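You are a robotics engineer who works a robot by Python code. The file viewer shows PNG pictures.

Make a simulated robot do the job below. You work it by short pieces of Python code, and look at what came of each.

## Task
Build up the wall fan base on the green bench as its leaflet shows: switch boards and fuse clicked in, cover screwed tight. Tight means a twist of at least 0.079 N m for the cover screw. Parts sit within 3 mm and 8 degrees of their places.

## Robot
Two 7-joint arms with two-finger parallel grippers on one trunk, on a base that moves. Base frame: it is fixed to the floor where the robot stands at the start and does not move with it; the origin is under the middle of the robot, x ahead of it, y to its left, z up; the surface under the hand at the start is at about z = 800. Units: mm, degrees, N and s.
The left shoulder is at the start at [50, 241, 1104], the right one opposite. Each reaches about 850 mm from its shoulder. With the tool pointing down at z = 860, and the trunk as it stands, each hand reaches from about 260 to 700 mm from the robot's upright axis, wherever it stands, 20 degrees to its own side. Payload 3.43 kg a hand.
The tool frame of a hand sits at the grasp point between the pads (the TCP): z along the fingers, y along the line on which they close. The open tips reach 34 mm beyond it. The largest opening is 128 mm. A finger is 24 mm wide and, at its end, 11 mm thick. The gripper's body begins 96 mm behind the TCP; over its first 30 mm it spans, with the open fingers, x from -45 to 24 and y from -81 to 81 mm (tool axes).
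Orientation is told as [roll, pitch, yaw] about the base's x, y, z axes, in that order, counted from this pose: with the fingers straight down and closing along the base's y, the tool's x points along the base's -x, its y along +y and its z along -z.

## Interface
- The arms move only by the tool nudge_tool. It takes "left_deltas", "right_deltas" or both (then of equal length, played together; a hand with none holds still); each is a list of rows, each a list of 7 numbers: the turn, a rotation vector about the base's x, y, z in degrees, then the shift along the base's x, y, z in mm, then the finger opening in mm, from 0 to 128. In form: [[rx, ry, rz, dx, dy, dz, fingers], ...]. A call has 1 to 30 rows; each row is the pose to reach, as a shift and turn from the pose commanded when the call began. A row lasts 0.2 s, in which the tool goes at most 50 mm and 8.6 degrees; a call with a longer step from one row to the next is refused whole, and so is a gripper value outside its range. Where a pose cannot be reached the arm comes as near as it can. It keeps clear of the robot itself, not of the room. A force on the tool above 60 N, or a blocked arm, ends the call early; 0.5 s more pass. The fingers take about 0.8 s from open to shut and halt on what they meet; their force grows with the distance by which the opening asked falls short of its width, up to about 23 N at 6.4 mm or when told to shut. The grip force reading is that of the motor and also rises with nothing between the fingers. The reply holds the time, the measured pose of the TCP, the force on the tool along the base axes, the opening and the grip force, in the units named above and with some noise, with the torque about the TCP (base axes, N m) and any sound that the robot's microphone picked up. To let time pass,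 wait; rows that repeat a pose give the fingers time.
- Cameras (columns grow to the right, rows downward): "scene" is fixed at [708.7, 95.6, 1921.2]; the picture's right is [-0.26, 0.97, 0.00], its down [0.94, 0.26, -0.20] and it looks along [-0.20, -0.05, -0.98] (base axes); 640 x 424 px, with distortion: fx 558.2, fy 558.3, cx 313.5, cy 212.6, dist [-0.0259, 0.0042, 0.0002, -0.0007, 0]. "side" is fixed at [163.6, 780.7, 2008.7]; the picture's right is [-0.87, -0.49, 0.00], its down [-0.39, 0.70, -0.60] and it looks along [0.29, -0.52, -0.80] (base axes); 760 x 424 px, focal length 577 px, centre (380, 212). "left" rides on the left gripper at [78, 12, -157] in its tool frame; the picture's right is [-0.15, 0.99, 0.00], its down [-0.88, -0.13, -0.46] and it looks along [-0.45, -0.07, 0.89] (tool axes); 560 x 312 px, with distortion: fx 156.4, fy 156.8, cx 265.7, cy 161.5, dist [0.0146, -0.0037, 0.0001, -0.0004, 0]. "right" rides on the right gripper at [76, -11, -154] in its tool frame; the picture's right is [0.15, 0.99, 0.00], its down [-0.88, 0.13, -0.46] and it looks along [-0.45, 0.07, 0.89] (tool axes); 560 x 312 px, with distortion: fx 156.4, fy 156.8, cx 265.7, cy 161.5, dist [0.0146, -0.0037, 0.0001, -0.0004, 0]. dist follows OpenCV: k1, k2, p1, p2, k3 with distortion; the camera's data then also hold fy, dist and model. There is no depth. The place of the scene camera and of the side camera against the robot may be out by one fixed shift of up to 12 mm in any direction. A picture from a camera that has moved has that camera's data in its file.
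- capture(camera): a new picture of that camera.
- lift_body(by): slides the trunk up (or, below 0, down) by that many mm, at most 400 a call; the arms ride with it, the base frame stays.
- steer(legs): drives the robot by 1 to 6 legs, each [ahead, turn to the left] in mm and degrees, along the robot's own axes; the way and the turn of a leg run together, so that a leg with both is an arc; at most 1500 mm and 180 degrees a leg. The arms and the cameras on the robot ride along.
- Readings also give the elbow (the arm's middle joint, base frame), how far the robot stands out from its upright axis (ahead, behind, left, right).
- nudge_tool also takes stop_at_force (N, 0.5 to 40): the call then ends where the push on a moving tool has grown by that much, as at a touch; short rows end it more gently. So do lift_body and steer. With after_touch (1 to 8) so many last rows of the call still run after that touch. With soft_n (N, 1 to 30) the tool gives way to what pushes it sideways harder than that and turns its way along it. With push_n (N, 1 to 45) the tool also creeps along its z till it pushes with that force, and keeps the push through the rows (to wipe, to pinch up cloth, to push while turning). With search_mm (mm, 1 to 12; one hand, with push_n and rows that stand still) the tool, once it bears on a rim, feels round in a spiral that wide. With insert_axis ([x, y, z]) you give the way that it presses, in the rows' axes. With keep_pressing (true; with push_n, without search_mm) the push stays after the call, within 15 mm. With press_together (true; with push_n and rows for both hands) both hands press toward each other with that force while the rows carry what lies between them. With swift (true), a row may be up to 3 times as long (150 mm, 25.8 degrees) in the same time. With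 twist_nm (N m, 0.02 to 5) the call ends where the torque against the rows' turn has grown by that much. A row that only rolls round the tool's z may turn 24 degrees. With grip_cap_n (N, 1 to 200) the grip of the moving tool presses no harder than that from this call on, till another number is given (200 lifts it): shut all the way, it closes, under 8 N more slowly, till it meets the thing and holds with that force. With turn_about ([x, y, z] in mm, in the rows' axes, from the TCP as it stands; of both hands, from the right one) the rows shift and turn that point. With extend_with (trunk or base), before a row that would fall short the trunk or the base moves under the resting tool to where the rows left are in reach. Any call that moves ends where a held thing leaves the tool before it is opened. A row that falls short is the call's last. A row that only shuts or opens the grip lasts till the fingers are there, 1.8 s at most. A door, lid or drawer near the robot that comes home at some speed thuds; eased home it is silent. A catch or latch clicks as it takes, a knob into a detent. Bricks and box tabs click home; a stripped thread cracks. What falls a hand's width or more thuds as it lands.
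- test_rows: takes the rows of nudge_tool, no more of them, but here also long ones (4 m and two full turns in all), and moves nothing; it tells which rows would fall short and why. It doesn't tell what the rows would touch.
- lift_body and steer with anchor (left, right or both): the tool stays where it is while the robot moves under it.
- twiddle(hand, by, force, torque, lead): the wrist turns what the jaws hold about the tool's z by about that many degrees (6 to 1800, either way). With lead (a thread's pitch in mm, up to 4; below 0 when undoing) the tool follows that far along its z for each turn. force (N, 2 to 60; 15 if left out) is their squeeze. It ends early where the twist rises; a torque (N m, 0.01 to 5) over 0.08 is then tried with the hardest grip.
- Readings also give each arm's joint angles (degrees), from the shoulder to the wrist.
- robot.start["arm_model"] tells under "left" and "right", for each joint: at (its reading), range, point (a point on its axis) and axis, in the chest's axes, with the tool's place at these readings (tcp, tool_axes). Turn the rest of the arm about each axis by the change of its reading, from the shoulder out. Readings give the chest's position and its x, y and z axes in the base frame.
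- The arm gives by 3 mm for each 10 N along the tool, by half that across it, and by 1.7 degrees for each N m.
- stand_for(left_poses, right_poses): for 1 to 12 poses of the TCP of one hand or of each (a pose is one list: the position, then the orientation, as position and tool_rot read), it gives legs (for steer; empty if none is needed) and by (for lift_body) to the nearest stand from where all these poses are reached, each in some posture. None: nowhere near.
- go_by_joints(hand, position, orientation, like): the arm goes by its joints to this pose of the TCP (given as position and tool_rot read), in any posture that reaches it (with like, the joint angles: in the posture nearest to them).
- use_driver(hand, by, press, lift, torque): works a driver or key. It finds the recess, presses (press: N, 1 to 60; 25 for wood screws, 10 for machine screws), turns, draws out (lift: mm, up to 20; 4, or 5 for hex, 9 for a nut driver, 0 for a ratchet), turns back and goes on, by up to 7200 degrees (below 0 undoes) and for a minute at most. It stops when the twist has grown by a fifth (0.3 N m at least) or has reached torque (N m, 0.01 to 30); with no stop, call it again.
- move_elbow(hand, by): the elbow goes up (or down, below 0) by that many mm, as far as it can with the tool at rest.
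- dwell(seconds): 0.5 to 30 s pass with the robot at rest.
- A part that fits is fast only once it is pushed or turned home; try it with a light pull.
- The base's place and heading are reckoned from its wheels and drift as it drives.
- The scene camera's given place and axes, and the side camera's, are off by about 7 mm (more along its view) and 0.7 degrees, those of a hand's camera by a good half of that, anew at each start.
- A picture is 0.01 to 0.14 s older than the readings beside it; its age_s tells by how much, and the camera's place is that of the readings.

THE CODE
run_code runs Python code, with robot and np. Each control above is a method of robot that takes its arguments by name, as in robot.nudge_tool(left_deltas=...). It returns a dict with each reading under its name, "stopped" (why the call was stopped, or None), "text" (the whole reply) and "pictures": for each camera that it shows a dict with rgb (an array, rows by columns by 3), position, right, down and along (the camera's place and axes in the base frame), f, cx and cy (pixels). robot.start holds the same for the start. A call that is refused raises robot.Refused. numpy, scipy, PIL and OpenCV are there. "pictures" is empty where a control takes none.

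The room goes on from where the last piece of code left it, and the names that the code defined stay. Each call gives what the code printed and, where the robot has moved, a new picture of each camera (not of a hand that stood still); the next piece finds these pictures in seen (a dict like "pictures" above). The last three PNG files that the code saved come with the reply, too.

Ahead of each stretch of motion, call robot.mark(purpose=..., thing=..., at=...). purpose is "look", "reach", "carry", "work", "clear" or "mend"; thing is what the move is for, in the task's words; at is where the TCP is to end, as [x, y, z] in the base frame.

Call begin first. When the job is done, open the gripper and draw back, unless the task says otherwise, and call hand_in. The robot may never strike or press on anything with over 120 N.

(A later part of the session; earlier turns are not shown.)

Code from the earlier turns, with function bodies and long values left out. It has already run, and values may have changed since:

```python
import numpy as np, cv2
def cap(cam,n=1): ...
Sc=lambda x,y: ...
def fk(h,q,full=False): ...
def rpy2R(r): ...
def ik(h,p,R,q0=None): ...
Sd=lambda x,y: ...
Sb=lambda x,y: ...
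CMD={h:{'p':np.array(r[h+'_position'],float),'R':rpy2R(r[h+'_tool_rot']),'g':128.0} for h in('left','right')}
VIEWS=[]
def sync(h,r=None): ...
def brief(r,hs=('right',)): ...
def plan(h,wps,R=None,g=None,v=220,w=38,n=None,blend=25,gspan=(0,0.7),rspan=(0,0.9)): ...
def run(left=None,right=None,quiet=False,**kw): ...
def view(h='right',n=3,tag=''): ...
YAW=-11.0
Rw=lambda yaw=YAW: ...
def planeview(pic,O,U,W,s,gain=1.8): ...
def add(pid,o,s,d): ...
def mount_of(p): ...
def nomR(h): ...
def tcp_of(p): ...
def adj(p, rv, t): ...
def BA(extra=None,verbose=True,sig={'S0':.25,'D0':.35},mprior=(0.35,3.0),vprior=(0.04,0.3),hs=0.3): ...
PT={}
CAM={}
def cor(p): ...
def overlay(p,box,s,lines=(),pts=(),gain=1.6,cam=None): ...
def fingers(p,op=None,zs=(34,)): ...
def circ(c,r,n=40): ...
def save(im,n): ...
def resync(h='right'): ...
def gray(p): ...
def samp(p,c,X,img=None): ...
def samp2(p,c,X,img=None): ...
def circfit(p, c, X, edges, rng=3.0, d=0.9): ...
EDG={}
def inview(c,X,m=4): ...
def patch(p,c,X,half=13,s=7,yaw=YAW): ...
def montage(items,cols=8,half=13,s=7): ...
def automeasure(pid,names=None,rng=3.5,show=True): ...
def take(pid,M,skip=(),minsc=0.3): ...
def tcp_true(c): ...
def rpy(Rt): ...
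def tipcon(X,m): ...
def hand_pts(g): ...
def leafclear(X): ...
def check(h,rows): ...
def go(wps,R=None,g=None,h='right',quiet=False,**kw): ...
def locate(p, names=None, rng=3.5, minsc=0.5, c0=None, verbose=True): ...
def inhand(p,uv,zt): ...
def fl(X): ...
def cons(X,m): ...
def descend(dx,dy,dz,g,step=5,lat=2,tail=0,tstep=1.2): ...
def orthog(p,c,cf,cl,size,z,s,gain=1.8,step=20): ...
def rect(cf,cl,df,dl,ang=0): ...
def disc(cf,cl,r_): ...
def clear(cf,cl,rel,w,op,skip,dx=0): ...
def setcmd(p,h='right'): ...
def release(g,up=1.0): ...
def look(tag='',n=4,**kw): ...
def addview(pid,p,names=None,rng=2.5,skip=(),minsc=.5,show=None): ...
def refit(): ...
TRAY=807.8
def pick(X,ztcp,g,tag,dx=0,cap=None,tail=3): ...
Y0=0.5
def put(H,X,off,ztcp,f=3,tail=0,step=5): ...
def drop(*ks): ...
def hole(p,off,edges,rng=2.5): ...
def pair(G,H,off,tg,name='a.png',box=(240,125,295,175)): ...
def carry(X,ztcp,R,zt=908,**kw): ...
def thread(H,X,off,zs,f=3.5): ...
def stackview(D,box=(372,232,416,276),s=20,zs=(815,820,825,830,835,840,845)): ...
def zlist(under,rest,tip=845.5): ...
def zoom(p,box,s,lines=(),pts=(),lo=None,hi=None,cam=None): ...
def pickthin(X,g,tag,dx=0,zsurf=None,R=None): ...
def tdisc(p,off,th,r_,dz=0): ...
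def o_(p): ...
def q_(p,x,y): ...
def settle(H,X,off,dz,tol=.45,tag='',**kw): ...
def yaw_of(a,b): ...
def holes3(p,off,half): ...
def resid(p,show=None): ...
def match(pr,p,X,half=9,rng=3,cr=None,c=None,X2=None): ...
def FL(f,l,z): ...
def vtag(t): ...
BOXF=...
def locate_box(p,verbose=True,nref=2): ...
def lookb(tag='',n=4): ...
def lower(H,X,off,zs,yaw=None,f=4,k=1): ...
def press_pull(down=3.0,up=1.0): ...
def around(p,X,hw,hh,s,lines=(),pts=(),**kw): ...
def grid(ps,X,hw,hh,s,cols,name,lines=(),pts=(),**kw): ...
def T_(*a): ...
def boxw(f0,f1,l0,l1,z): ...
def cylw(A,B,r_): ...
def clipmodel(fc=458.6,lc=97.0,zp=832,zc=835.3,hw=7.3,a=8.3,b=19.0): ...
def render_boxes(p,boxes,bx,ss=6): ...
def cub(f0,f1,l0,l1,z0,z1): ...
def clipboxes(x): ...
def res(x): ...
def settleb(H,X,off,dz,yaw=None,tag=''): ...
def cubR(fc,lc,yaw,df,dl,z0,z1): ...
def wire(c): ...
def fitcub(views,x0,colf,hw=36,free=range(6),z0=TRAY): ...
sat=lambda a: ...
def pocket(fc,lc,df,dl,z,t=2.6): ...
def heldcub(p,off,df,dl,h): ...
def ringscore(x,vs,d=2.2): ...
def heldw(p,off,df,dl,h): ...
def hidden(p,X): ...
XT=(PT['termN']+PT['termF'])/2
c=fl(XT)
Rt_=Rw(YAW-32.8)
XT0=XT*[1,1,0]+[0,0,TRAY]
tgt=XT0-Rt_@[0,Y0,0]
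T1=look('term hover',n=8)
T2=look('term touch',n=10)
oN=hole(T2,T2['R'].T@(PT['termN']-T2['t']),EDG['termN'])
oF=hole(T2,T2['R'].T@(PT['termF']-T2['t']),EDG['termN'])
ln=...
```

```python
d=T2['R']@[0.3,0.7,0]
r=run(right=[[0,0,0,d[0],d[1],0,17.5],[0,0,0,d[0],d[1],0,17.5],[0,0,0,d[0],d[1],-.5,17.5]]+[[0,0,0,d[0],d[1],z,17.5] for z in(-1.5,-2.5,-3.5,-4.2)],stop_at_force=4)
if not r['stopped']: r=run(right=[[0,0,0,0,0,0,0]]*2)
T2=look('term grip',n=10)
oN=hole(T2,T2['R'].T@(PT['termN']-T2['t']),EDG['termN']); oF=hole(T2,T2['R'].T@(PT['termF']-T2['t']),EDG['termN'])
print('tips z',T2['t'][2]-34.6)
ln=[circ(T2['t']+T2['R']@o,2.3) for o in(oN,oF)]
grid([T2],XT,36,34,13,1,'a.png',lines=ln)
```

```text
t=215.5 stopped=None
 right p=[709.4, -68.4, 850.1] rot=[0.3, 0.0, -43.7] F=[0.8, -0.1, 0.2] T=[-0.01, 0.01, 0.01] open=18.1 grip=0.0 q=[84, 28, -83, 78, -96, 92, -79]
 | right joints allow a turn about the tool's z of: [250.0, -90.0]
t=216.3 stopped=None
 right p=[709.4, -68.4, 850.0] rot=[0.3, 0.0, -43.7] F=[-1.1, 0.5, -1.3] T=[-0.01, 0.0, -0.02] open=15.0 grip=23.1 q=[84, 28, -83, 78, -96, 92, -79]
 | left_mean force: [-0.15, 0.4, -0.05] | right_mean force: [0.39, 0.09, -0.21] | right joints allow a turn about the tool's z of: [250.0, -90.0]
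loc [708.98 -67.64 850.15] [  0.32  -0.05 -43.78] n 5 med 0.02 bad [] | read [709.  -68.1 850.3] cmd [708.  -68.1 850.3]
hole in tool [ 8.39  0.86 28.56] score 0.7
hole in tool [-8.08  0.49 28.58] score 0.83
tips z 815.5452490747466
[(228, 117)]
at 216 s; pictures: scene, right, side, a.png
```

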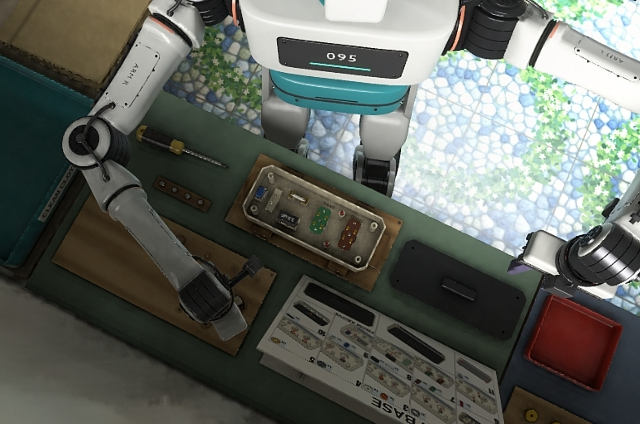

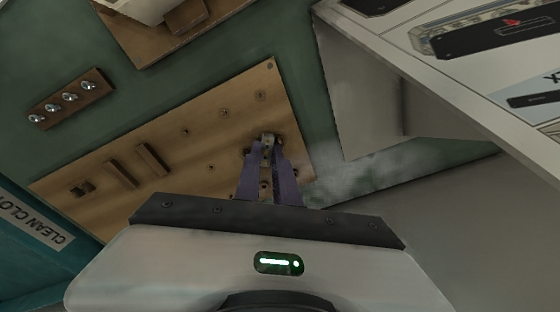

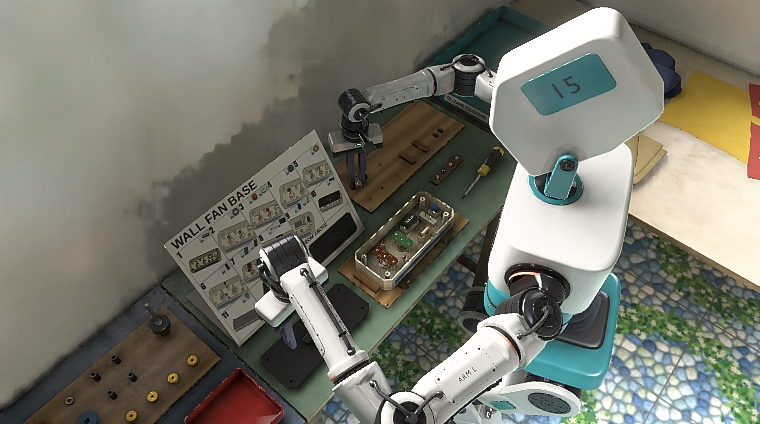

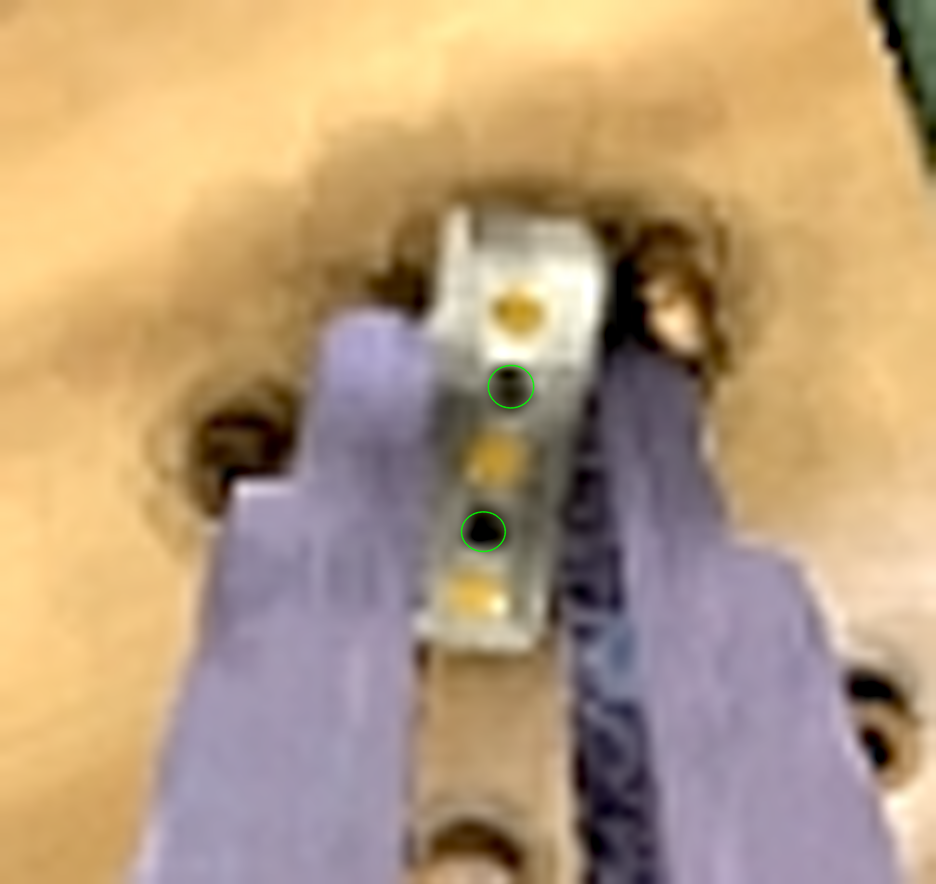

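```python
offt=np.array([0.1,0.6,42.35]); XP=FL(483.8,51.7,824.8); Rp=Rw(-10.9)
tgt=XP-Rp@offt
robot.mark(purpose='carry',thing='terminal strip',at=[round(tgt[0],1),round(tgt[1],1),867.2])
carry(tgt,883.5,Rp,zt=912)
H=lookb('term over pins',n=10)
oN=hole(H,oN,EDG['termN']); oF=hole(H,oF,EDG['termN'])
print(fl(XP-H['t']-H['R']@offt))
ln=heldw(H,offt,44,15.5,13.8)+[(boxw(460.2,507.6,44,59.4,824.8),(255,255,0))]+[circ(PT[k],6) for k in('bFR','bNR')]+[circ(H['t']+H['R']@o,2.3) for o in(oN,oF)]
grid([H],XP+[0,0,15],42,38,11,1,'a.png',lines=ln); grid([H],XP+[0,0,15],42,38,11,1,'b.png')
```

```text
rows 10 leaflet clearance 32.5
t=218.7 stopped=None
 right p=[485.1, -42.2, 884.0] rot=[-0.3, 0.2, -11.2] F=[0.7, 0.2, -0.3] T=[-0.01, -0.03, -0.03] open=15.0 grip=22.7 q=[84, 34, -80, 127, -90, 98, -68]
 | right joints allow a turn about the tool's z of: [240.0, -100.0]
locB [482.91  52.54 884.12] [ -0.32   0.13 -11.15] n 10 med 0.1 bad [] | read [483.9  50.1 884.1] cmd [483.9  51.1 883.5]
hole in tool [ 8.08  0.48 28.56] score 0.76
hole in tool [-8.21  0.35 28.58] score 0.91
[  1.07907567  -1.20923127 -16.97035446]
[(222, 110)]
[(222, 110)]
at 219 s; pictures: scene, right, side, a.png, b.png
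```

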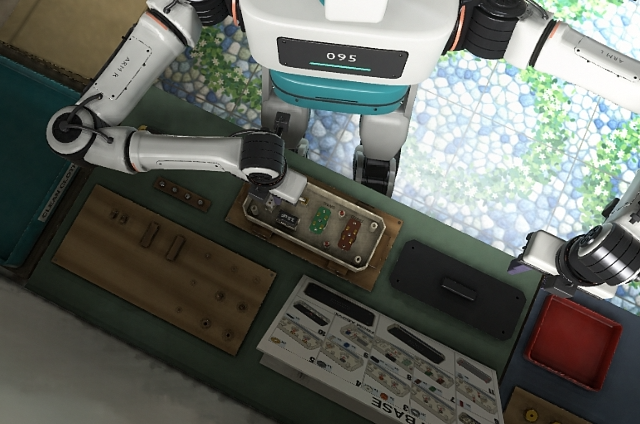

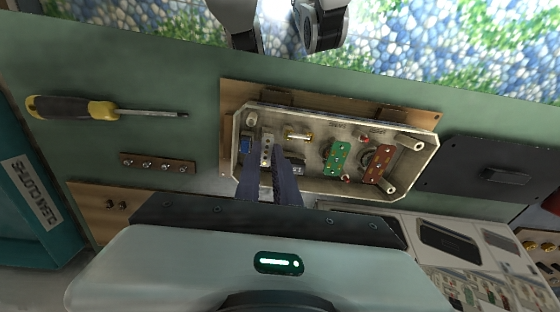

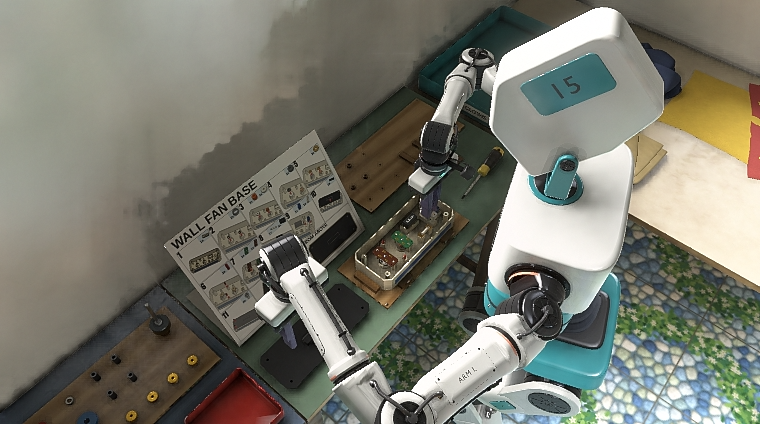

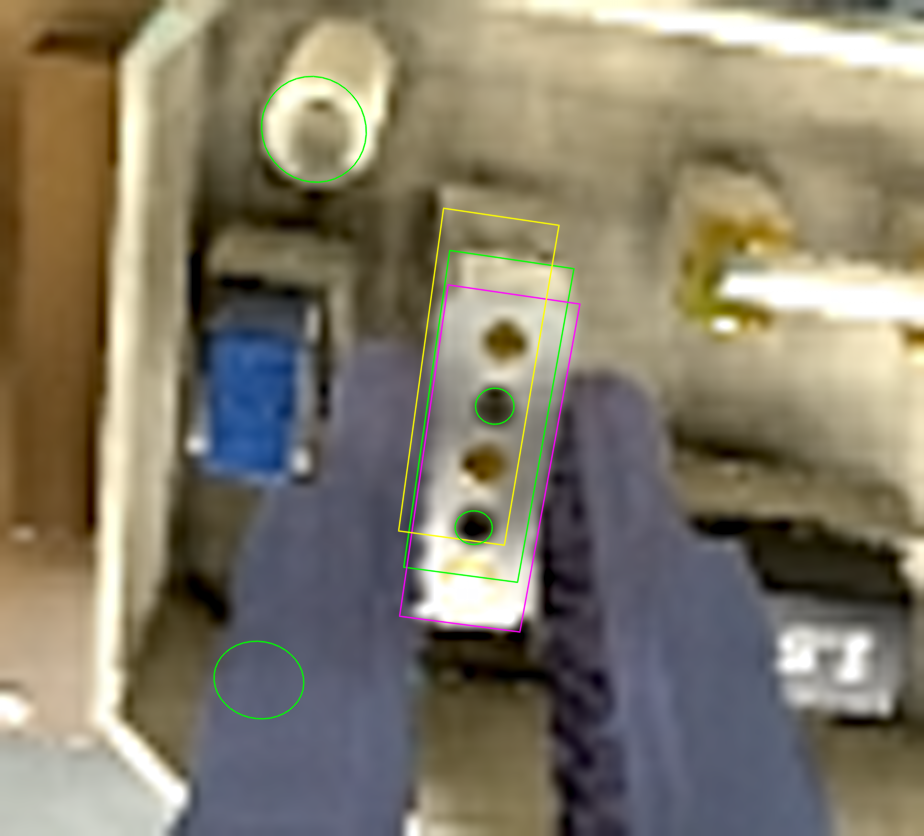

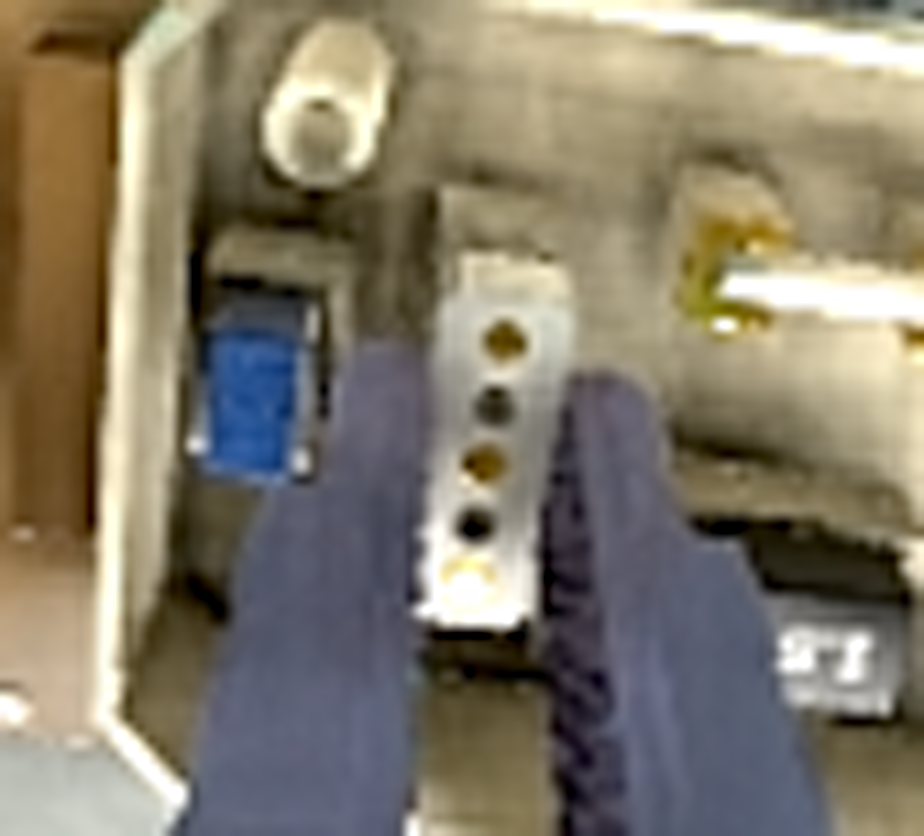

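```python
offt=np.array([0.0,0.5,42.35])
H=settleb(H,XP,offt,-3.0,yaw=-10.9,tag='term near')
oN=hole(H,oN,EDG['termN']); oF=hole(H,oF,EDG['termN'])
```

```text
locB [483.69  50.84 880.15] [ -0.19   0.02 -10.97] n 8 med 0.09 bad [] | read [485.3  49.2 879.9] cmd [483.9  51.4 881.1]
left to go [  0.12   0.51 -13.  ]
hole in tool [ 8.17  0.5  28.56] score 0.76
hole in tool [-8.21  0.42 28.58] score 0.92
at 219 s; pictures: scene, right, side
```

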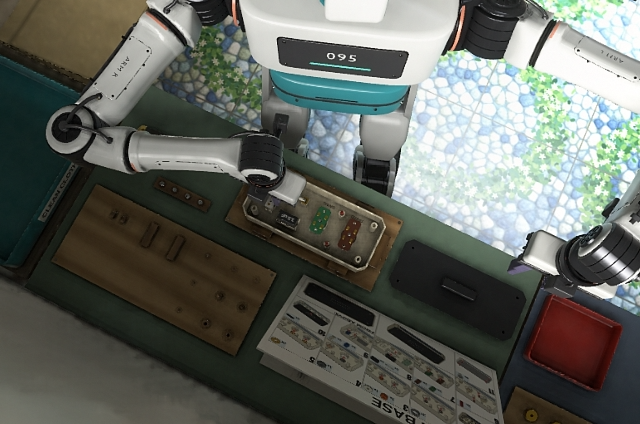

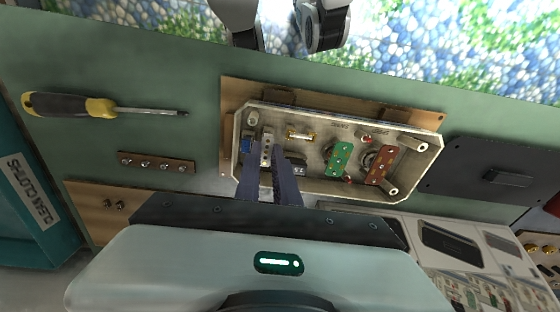

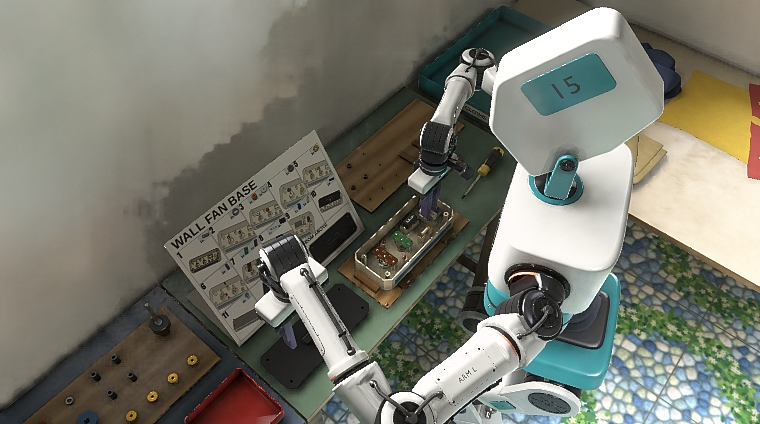

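```python
r=lower(H,XP,offt,[42.35+z for z in (837.3,836.3,835.2,834,832,830,828,826.3,825,824,823,822,821)],yaw=-10.9,f=4.5)
H2=lookb('term in',n=6); print(fl(H2['t']+H2['R']@offt))
oN2=hole(H2,oN,EDG['termN']); oF2=hole(H2,oF,EDG['termN'])
grid([H2],XP+[0,0,15],42,38,11,1,'a.png',lines=heldw(H2,offt,44,15.5,13.8))
```

```text
corr [0.12 0.51] 0.07
t=220.9 stopped=stopped in row 5 (right hand): the force on the tool changed by as much as was asked; the commanded pose now lies on the row's line, as far along as the tool got
 right p=[486.8, -42.9, 879.3] rot=[-0.3, 0.2, -10.7] F=[0.3, -0.4, 0.4] T=[0.01, -0.03, 0.01] open=15.0 grip=22.9 q=[83, 34, -81, 126, -91, 98, -70]
 | right joints allow a turn about the tool's z of: [240.0, -100.0] | stopped in row 5 (right hand): the force on the tool changed by as much as was asked; the commanded pose now lies on the row's line, as far along as the tool got
locB [485.09  51.   879.46] [ -0.24   0.15 -10.9 ] n 9 med 0.11 bad [] | read [485.   49.1 879.5] cmd [486.   50.8 879.3]
[484.97654226  51.32111843 837.10414603]
hole in tool [ 8.15  0.45 28.56] score 0.73
hole in tool [-8.21  0.43 28.58] score 0.93
[(223, 110)]
at 221 s; pictures: scene, side, a.png
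```

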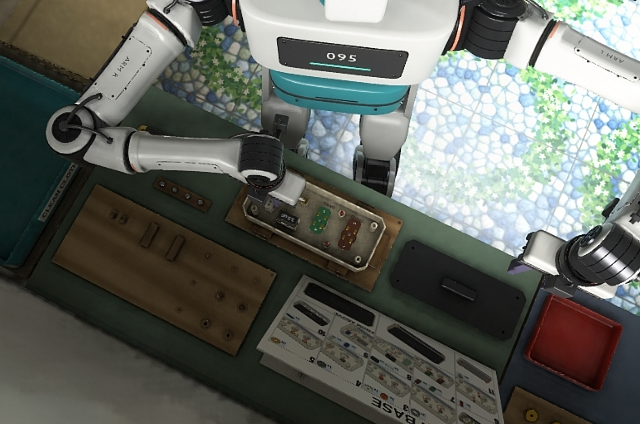

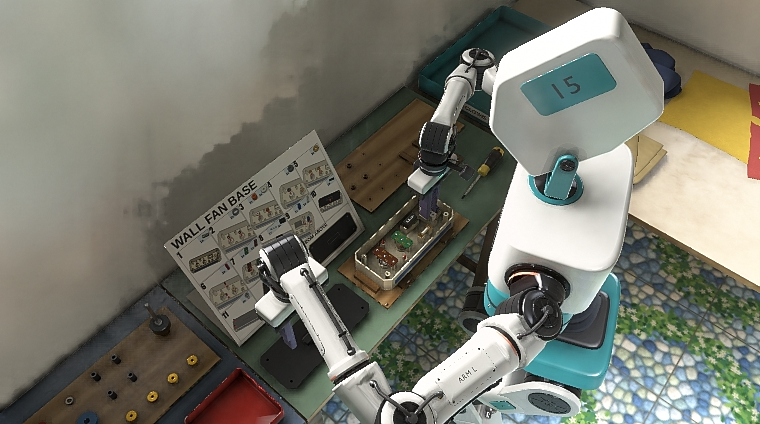

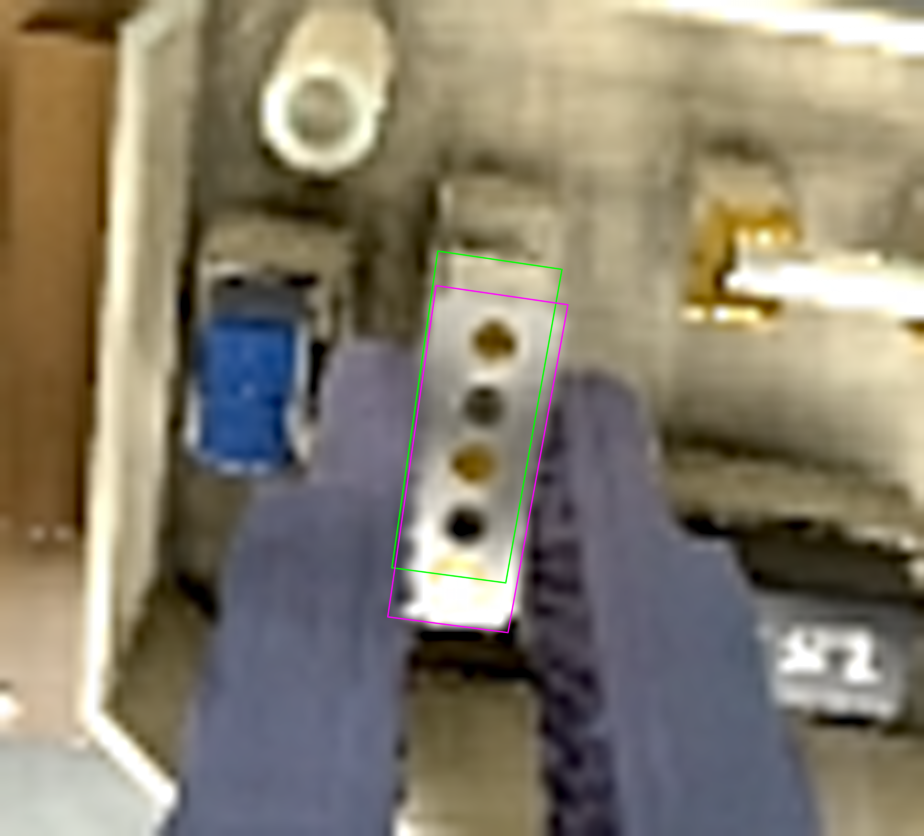

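```python
H=H2; d=XP-H['t']-H['R']@offt; print(fl(d))
rows=[[0,0,0,d[0],d[1],.3,0],[0,0,0,d[0],d[1],.3,0]]+[[0,0,0,d[0],d[1],42.35+z-H['t'][2],0] for z in (836.5,835.3,834,832,830,828,826.3,825,824,823,822,821)]
r=run(right=rows,stop_at_force=4.5)
H2=lookb('term in',n=6); print(fl(H2['t']+H2['R']@offt))
oN2=hole(H2,oN,EDG['termN']); oF2=hole(H2,oF,EDG['termN'])
grid([H2],XP+[0,0,15],42,38,11,1,'a.png',lines=heldw(H2,offt,44,15.5,13.8))
```

```text
[ -1.17654226   0.37888157 -12.30414603]
t=223.9 stopped=stopped in row 12 (right hand): the force on the tool changed by as much as was asked; the commanded pose now lies on the row's line, as far along as the tool got
 right p=[485.6, -43.2, 869.4] rot=[-0.3, 0.2, -10.7] F=[-0.4, -0.2, 0.2] T=[-0.01, 0.02, 0.02] open=15.0 grip=23.2 q=[82, 34, -82, 126, -93, 97, -69]
 | right joints allow a turn about the tool's z of: [240.0, -100.0] | stopped in row 12 (right hand): the force on the tool changed by as much as was asked; the commanded pose now lies on the row's line, as far along as the tool got
locB [482.72  51.62 868.6 ] [ -0.13   0.14 -10.93] n 7 med 0.08 bad [] | read [484.6  49.6 868.4] cmd [484.9  50.3 869.4]
[482.61402108  52.02257615 826.24888465]
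hole in tool [ 8.44  0.31 28.56] score 0.84
hole in tool [-8.51  0.67 28.58] score 0.87
[(223, 114)]
at 224 s; pictures: scene, right, side, a.png
```

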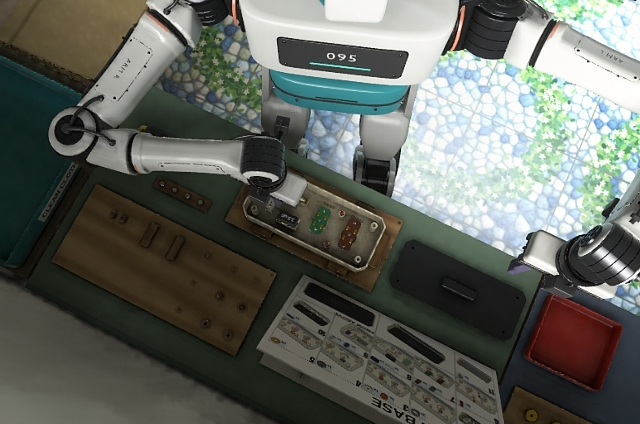

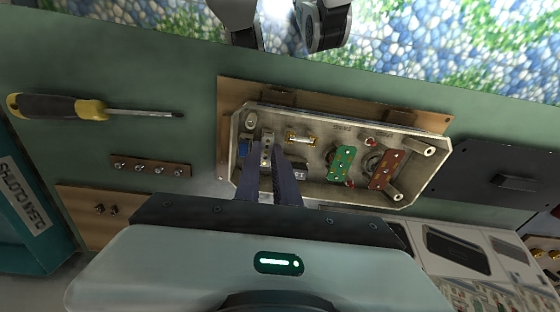

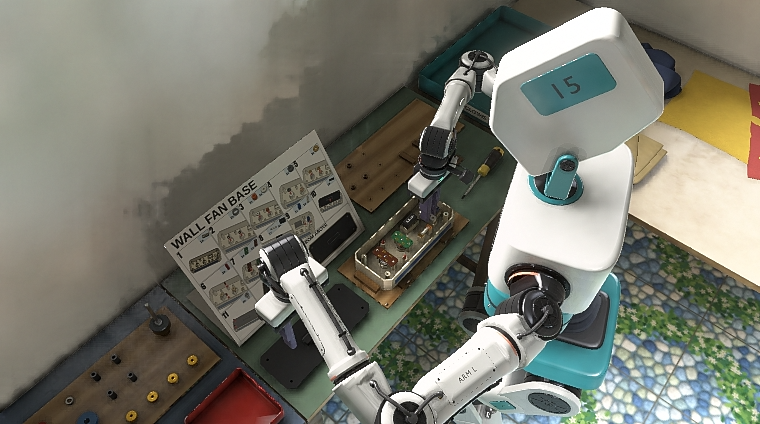

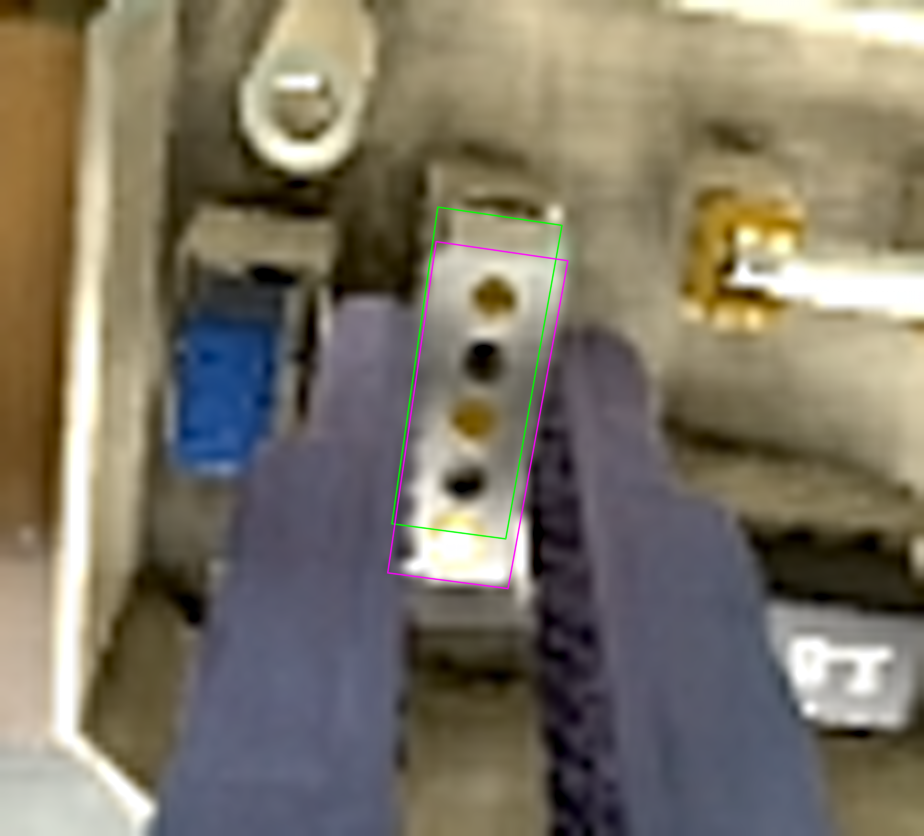

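```python
robot.mark(purpose='clear',thing='terminal strip',at=(CMD['right']['p']+[0,0,35]).round(1).tolist())
release(19.5,up=0.3)
for k in('pad','padN'): BOXF.pop(k,None)
H3=lookb('term free',n=10)
save(zoom(H3,(210,85,470,220),5,cam=H3['cam']),'a.png')
S=[PT['s%d'%i] for i in(1,2,3,4)]; print([fl(s).round(1) for s in S], EDG['s1'])
XS=np.mean(S,0)
sv=[p for p in VIEWS if 'cam' in p and all(inview(p['cam'],s,8) and not hidden(p,s) for s in S)]
print([(p['tag'],fl(p['cam']['position']).round(0).tolist()) for p in sv])
sv2=[vtag('term grip'),H3,vtag('cap in')]+sorted(sv,key=lambda p:np.linalg.norm(p['cam']['position']-XS))[:3]
grid(sv2,XS,46,34,5,3,'b.png',lines=[circ(s,4.5) for s in S])
Lv=view('left',n=10,tag='left park')
save(cv2.resize(Lv['rgb'],None,fx=2.5,fy=2.5,interpolation=cv2.INTER_CUBIC),'c.png')
```

```text
locB [482.83  51.64 868.39] [ -0.15   0.16 -11.07] n 8 med 0.09 bad [] | read [484.6  49.4 868.4] cmd [482.7  51.6 868.9]
[array([553.8, -83.1, 813.9]), array([ 553.8, -112.9,  813.9]), array([ 553.7, -142.7,  813.9]), array([ 553.8, -173. ,  813.9])] [(5.2, -1)]
[('R1', [439.0, -42.0, 1241.0]), ('ringA hover', [559.0, 34.0, 1095.0]), ('over sp1', [402.0, 206.0, 1073.0]), ('ringB over sp2', [402.0, 141.0, 1053.0]), ('ringB down', [400.0, 142.0, 1021.0]), ('white hover', [579.0, 4.0, 1027.0]), ('white grip', [580.0, 4.0, 1007.0]), ('white over sp1', [399.0, 206.0, 1052.0]), ('orange over sp2', [401.0, 141.0, 1055.0]), ('orange down', [401.0, 142.0, 1028.0]), ('gray over sp1', [401.0, 206.0, 1052.0]), ('', [401.0, 206.0, 1052.0]), ('brass1 over sp1', [398.0, 207.0, 1050.0]), ('brass2 hover', [565.0, -284.0, 1023.0]), ('brass2 grip', [564.0, -284.0, 1005.0]), ('brass2 over sp2', [401.0, 144.0, 1050.0]), ('brass2 down', [401.0, 143.0, 1042.0]), ('', [401.0, 143.0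, 1042.0]), ('brass2 down2', [400.0, 142.0, 1038.0]), ('brass2 released', [401.0, 141.0, 1036.0]), ('led over hF', [436.0, 175.0, 1048.0]), ('', [435.0, 175.0, 1044.0]), ('led down', [435.0, 174.0, 1042.0]), ('led over hN', [368.0, 177.0, 1046.0]), ('', [367.0, 175.0, 1044.0]), ('led down', [367.0, 174.0, 1042.0]), ('led down', [366.0, 174.0, 1033.0]), ('brown over sp1', [399.0, 207.0, 1051.0]), ('green over sp2', [400.0, 143.0, 1050.0]), ('green down', [400.0, 141.0, 1040.0]), ('fuse hover', [573.0, -232.0, 1032.0]), ('fuse grip', [571.0, -230.0, 1018.0]), ('fuse over clips', [376.0, 84.0, 1043.0]), ('', [376.0, 82.0, 1042.0]), ('fuse down', [376.0, 81.0, 1038.0]), ('fuse down2', [377.0, 81.0, 1037.0]), ('fuse free', [376.0, 81.0, 1044.0]), ('fuse pressed', [377.0, 82.0, 1038.0]), ('cap hover', [607.0, -124.0, 1040.0]), ('cap grip', [606.0, -124.0, 1020.0]), ('cap over pocket', [425.0, 81.0, 1046.0]), ('cap over pocket 2', [425.0, 81.0, 1046.0]), ('cap in', [423.0, 82.0, 1032.0]), ('cap in', [423.0, 82.0, 1032.0]), ('term hover', [632.0, 101.0, 1028.0]), ('term touch', [630.0, 101.0, 1018.0]), ('term grip', [632.0, 102.0, 1014.0]), ('term over pins', [400.0, 41.0, 1048.0]), ('term near', [401.0, 38.0, 1044.0]), ('term in', [403.0, 39.0, 1044.0]), ('term in', [400.0, 39.0, 1033.0]), ('term free', [400.0, 39.0, 1033.0])]
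[(11, 68), (101, 136), (67, 119), (217, 0), (308, 45), (218, 0)]
at 225 s; pictures: scene, right, side, a.png, b.png, c.png
```

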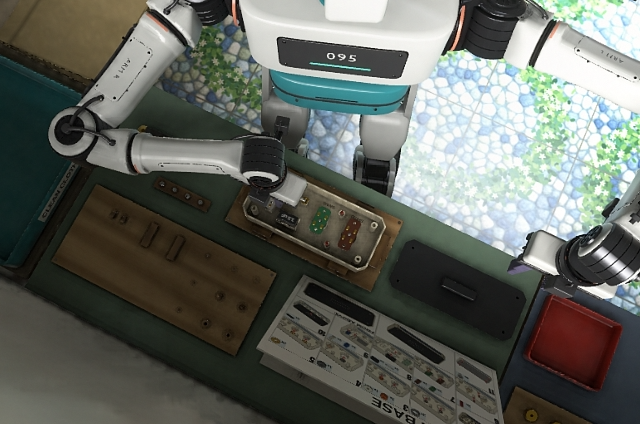

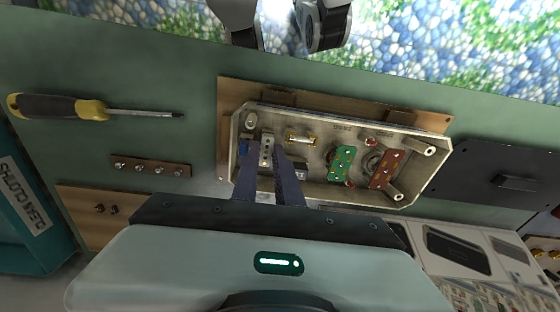

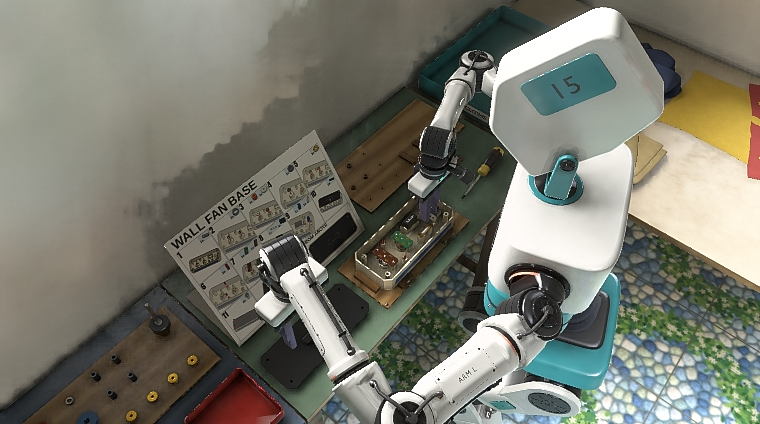

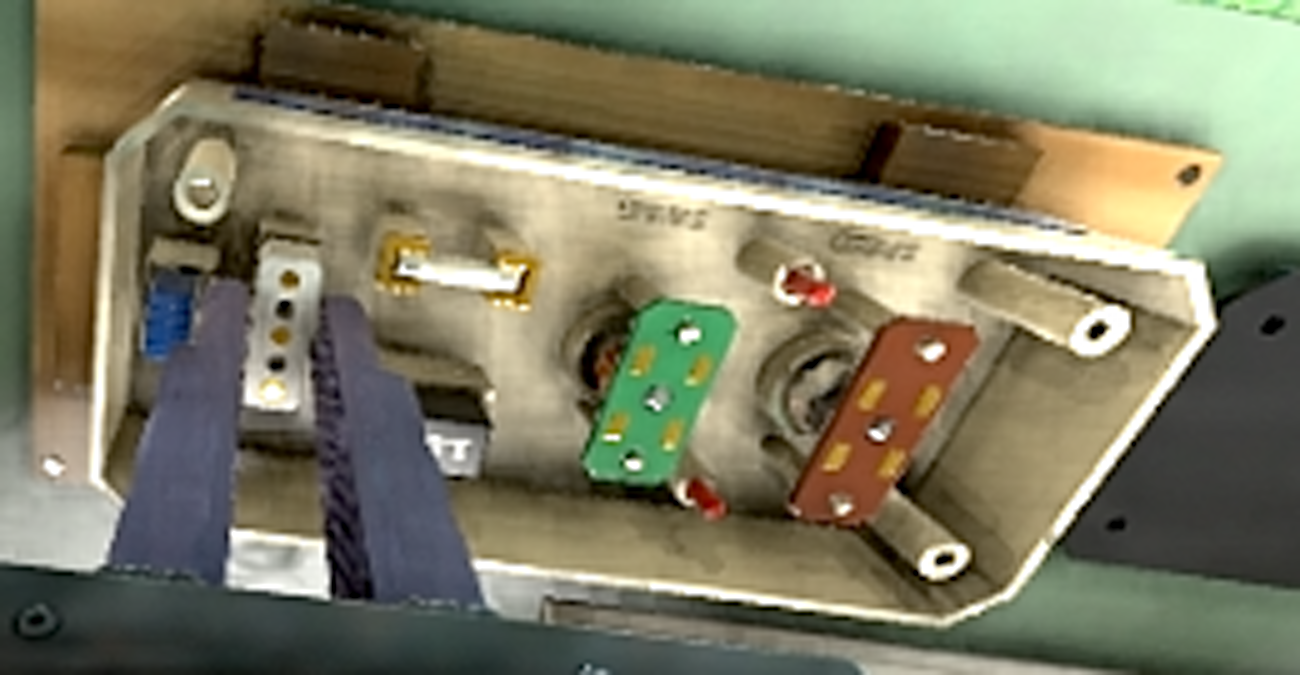

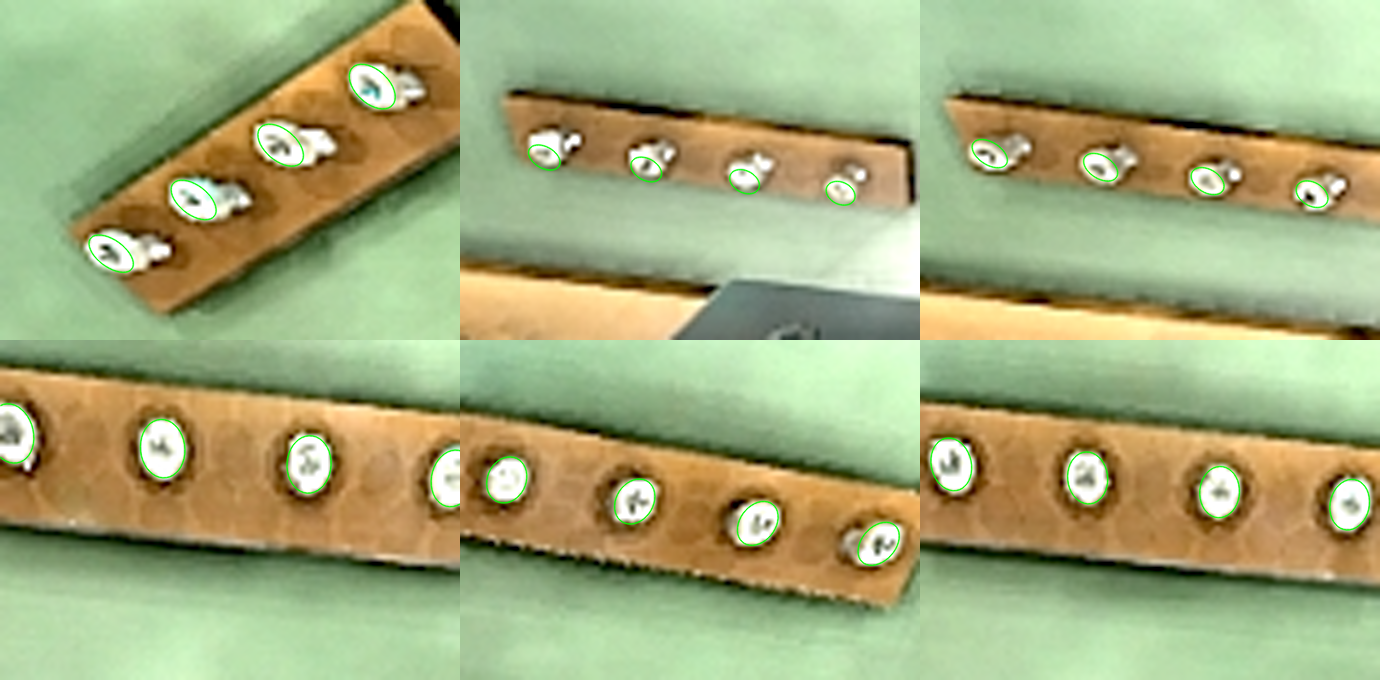

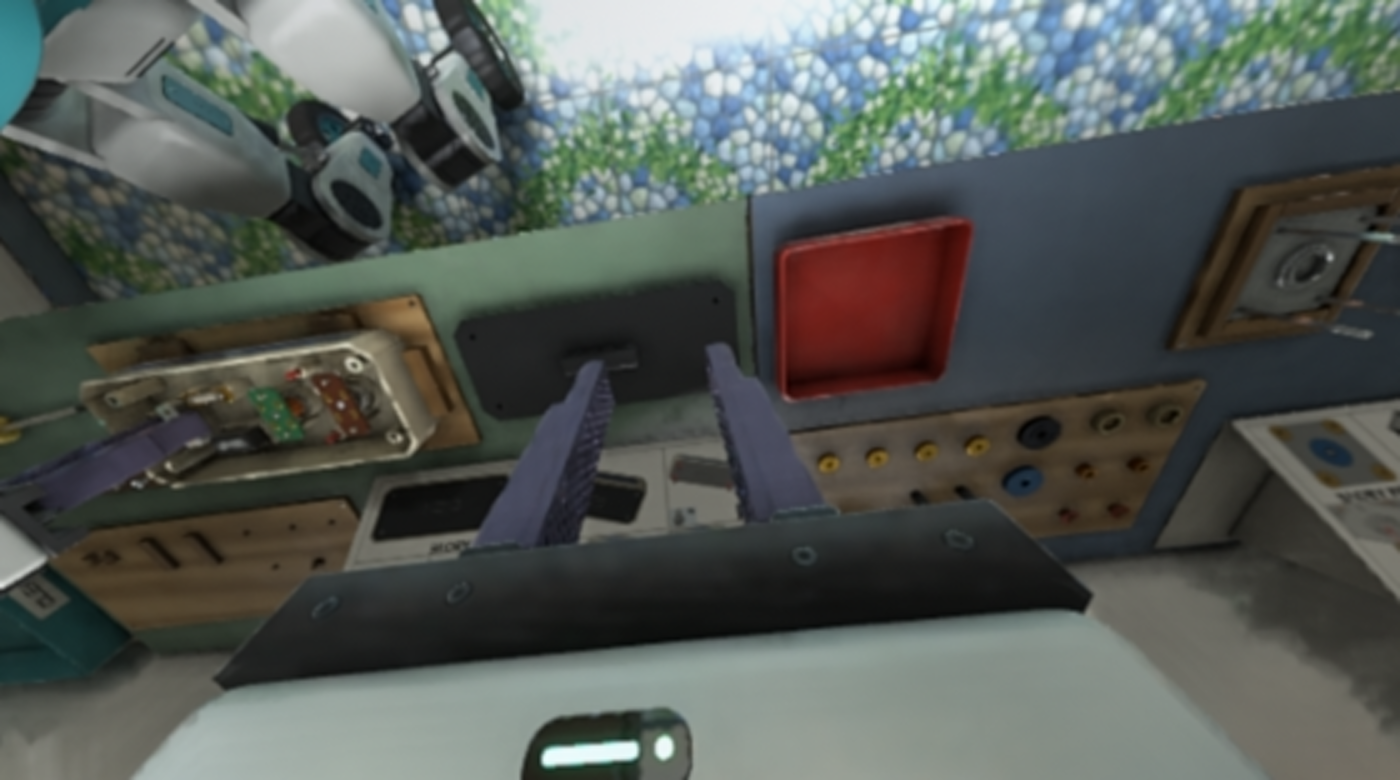

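```python
print(fl(PT['cFR']),fl(PT['cNR']),EDG['cFR'])
XC=FL(483.7,460,814)
cv=[p for p in VIEWS if 'cam' in p and p['hand']=='right' and inview(p['cam'],XC,10) and not hidden(p,XC)]
cv=sorted(cv,key=lambda p:np.linalg.norm(p['cam']['position']-XC)); print([(p['tag'],fl(p['cam']['position']).round(0).tolist()) for p in cv[:14]])
sc=cap('scene',10); sc['cam']=CAM['S0']
A=[orthog(p,p['cam'],484,460,(150,320),813.9,4,gain=2.5) for p in (vtag('over sp1'),vtag('led over hN'))]
A.append(orthog(sc,CAM['S0'],484,460,(150,320),813.9,4,gain=3.0))
print([a.shape for a in A])
save(A[0],'a.png'); save(A[1],'b.png'); save(A[2],'c.png')
```

```text
[520.48495617 345.97062185 813.84817554] [446.53783435 346.07062862 813.83448459] [(2.3, 1)]
[('ring on sp1', [400.0, 207.0, 1020.0]), ('', [400.0, 206.0, 1025.0]), ('white down', [400.0, 206.0, 1025.0]), ('gray down', [402.0, 205.0, 1032.0]), ('brass1 down', [398.0, 206.0, 1037.0]), ('brown down', [400.0, 206.0, 1041.0]), ('brown pulled', [400.0, 205.0, 1042.0]), ('brass1 over sp1', [398.0, 207.0, 1050.0]), ('brown over sp1', [399.0, 207.0, 1051.0]), ('', [401.0, 206.0, 1052.0]), ('white over sp1', [399.0, 206.0, 1052.0]), ('gray over sp1', [401.0, 206.0, 1052.0]), ('led down', [435.0, 173.0, 1033.0]), ('led down', [435.0, 174.0, 1042.0])]
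[(1280, 600, 3), (1280, 600, 3), (1280, 600, 3)]
at 225 s; pictures: a.png, b.png, c.png
```

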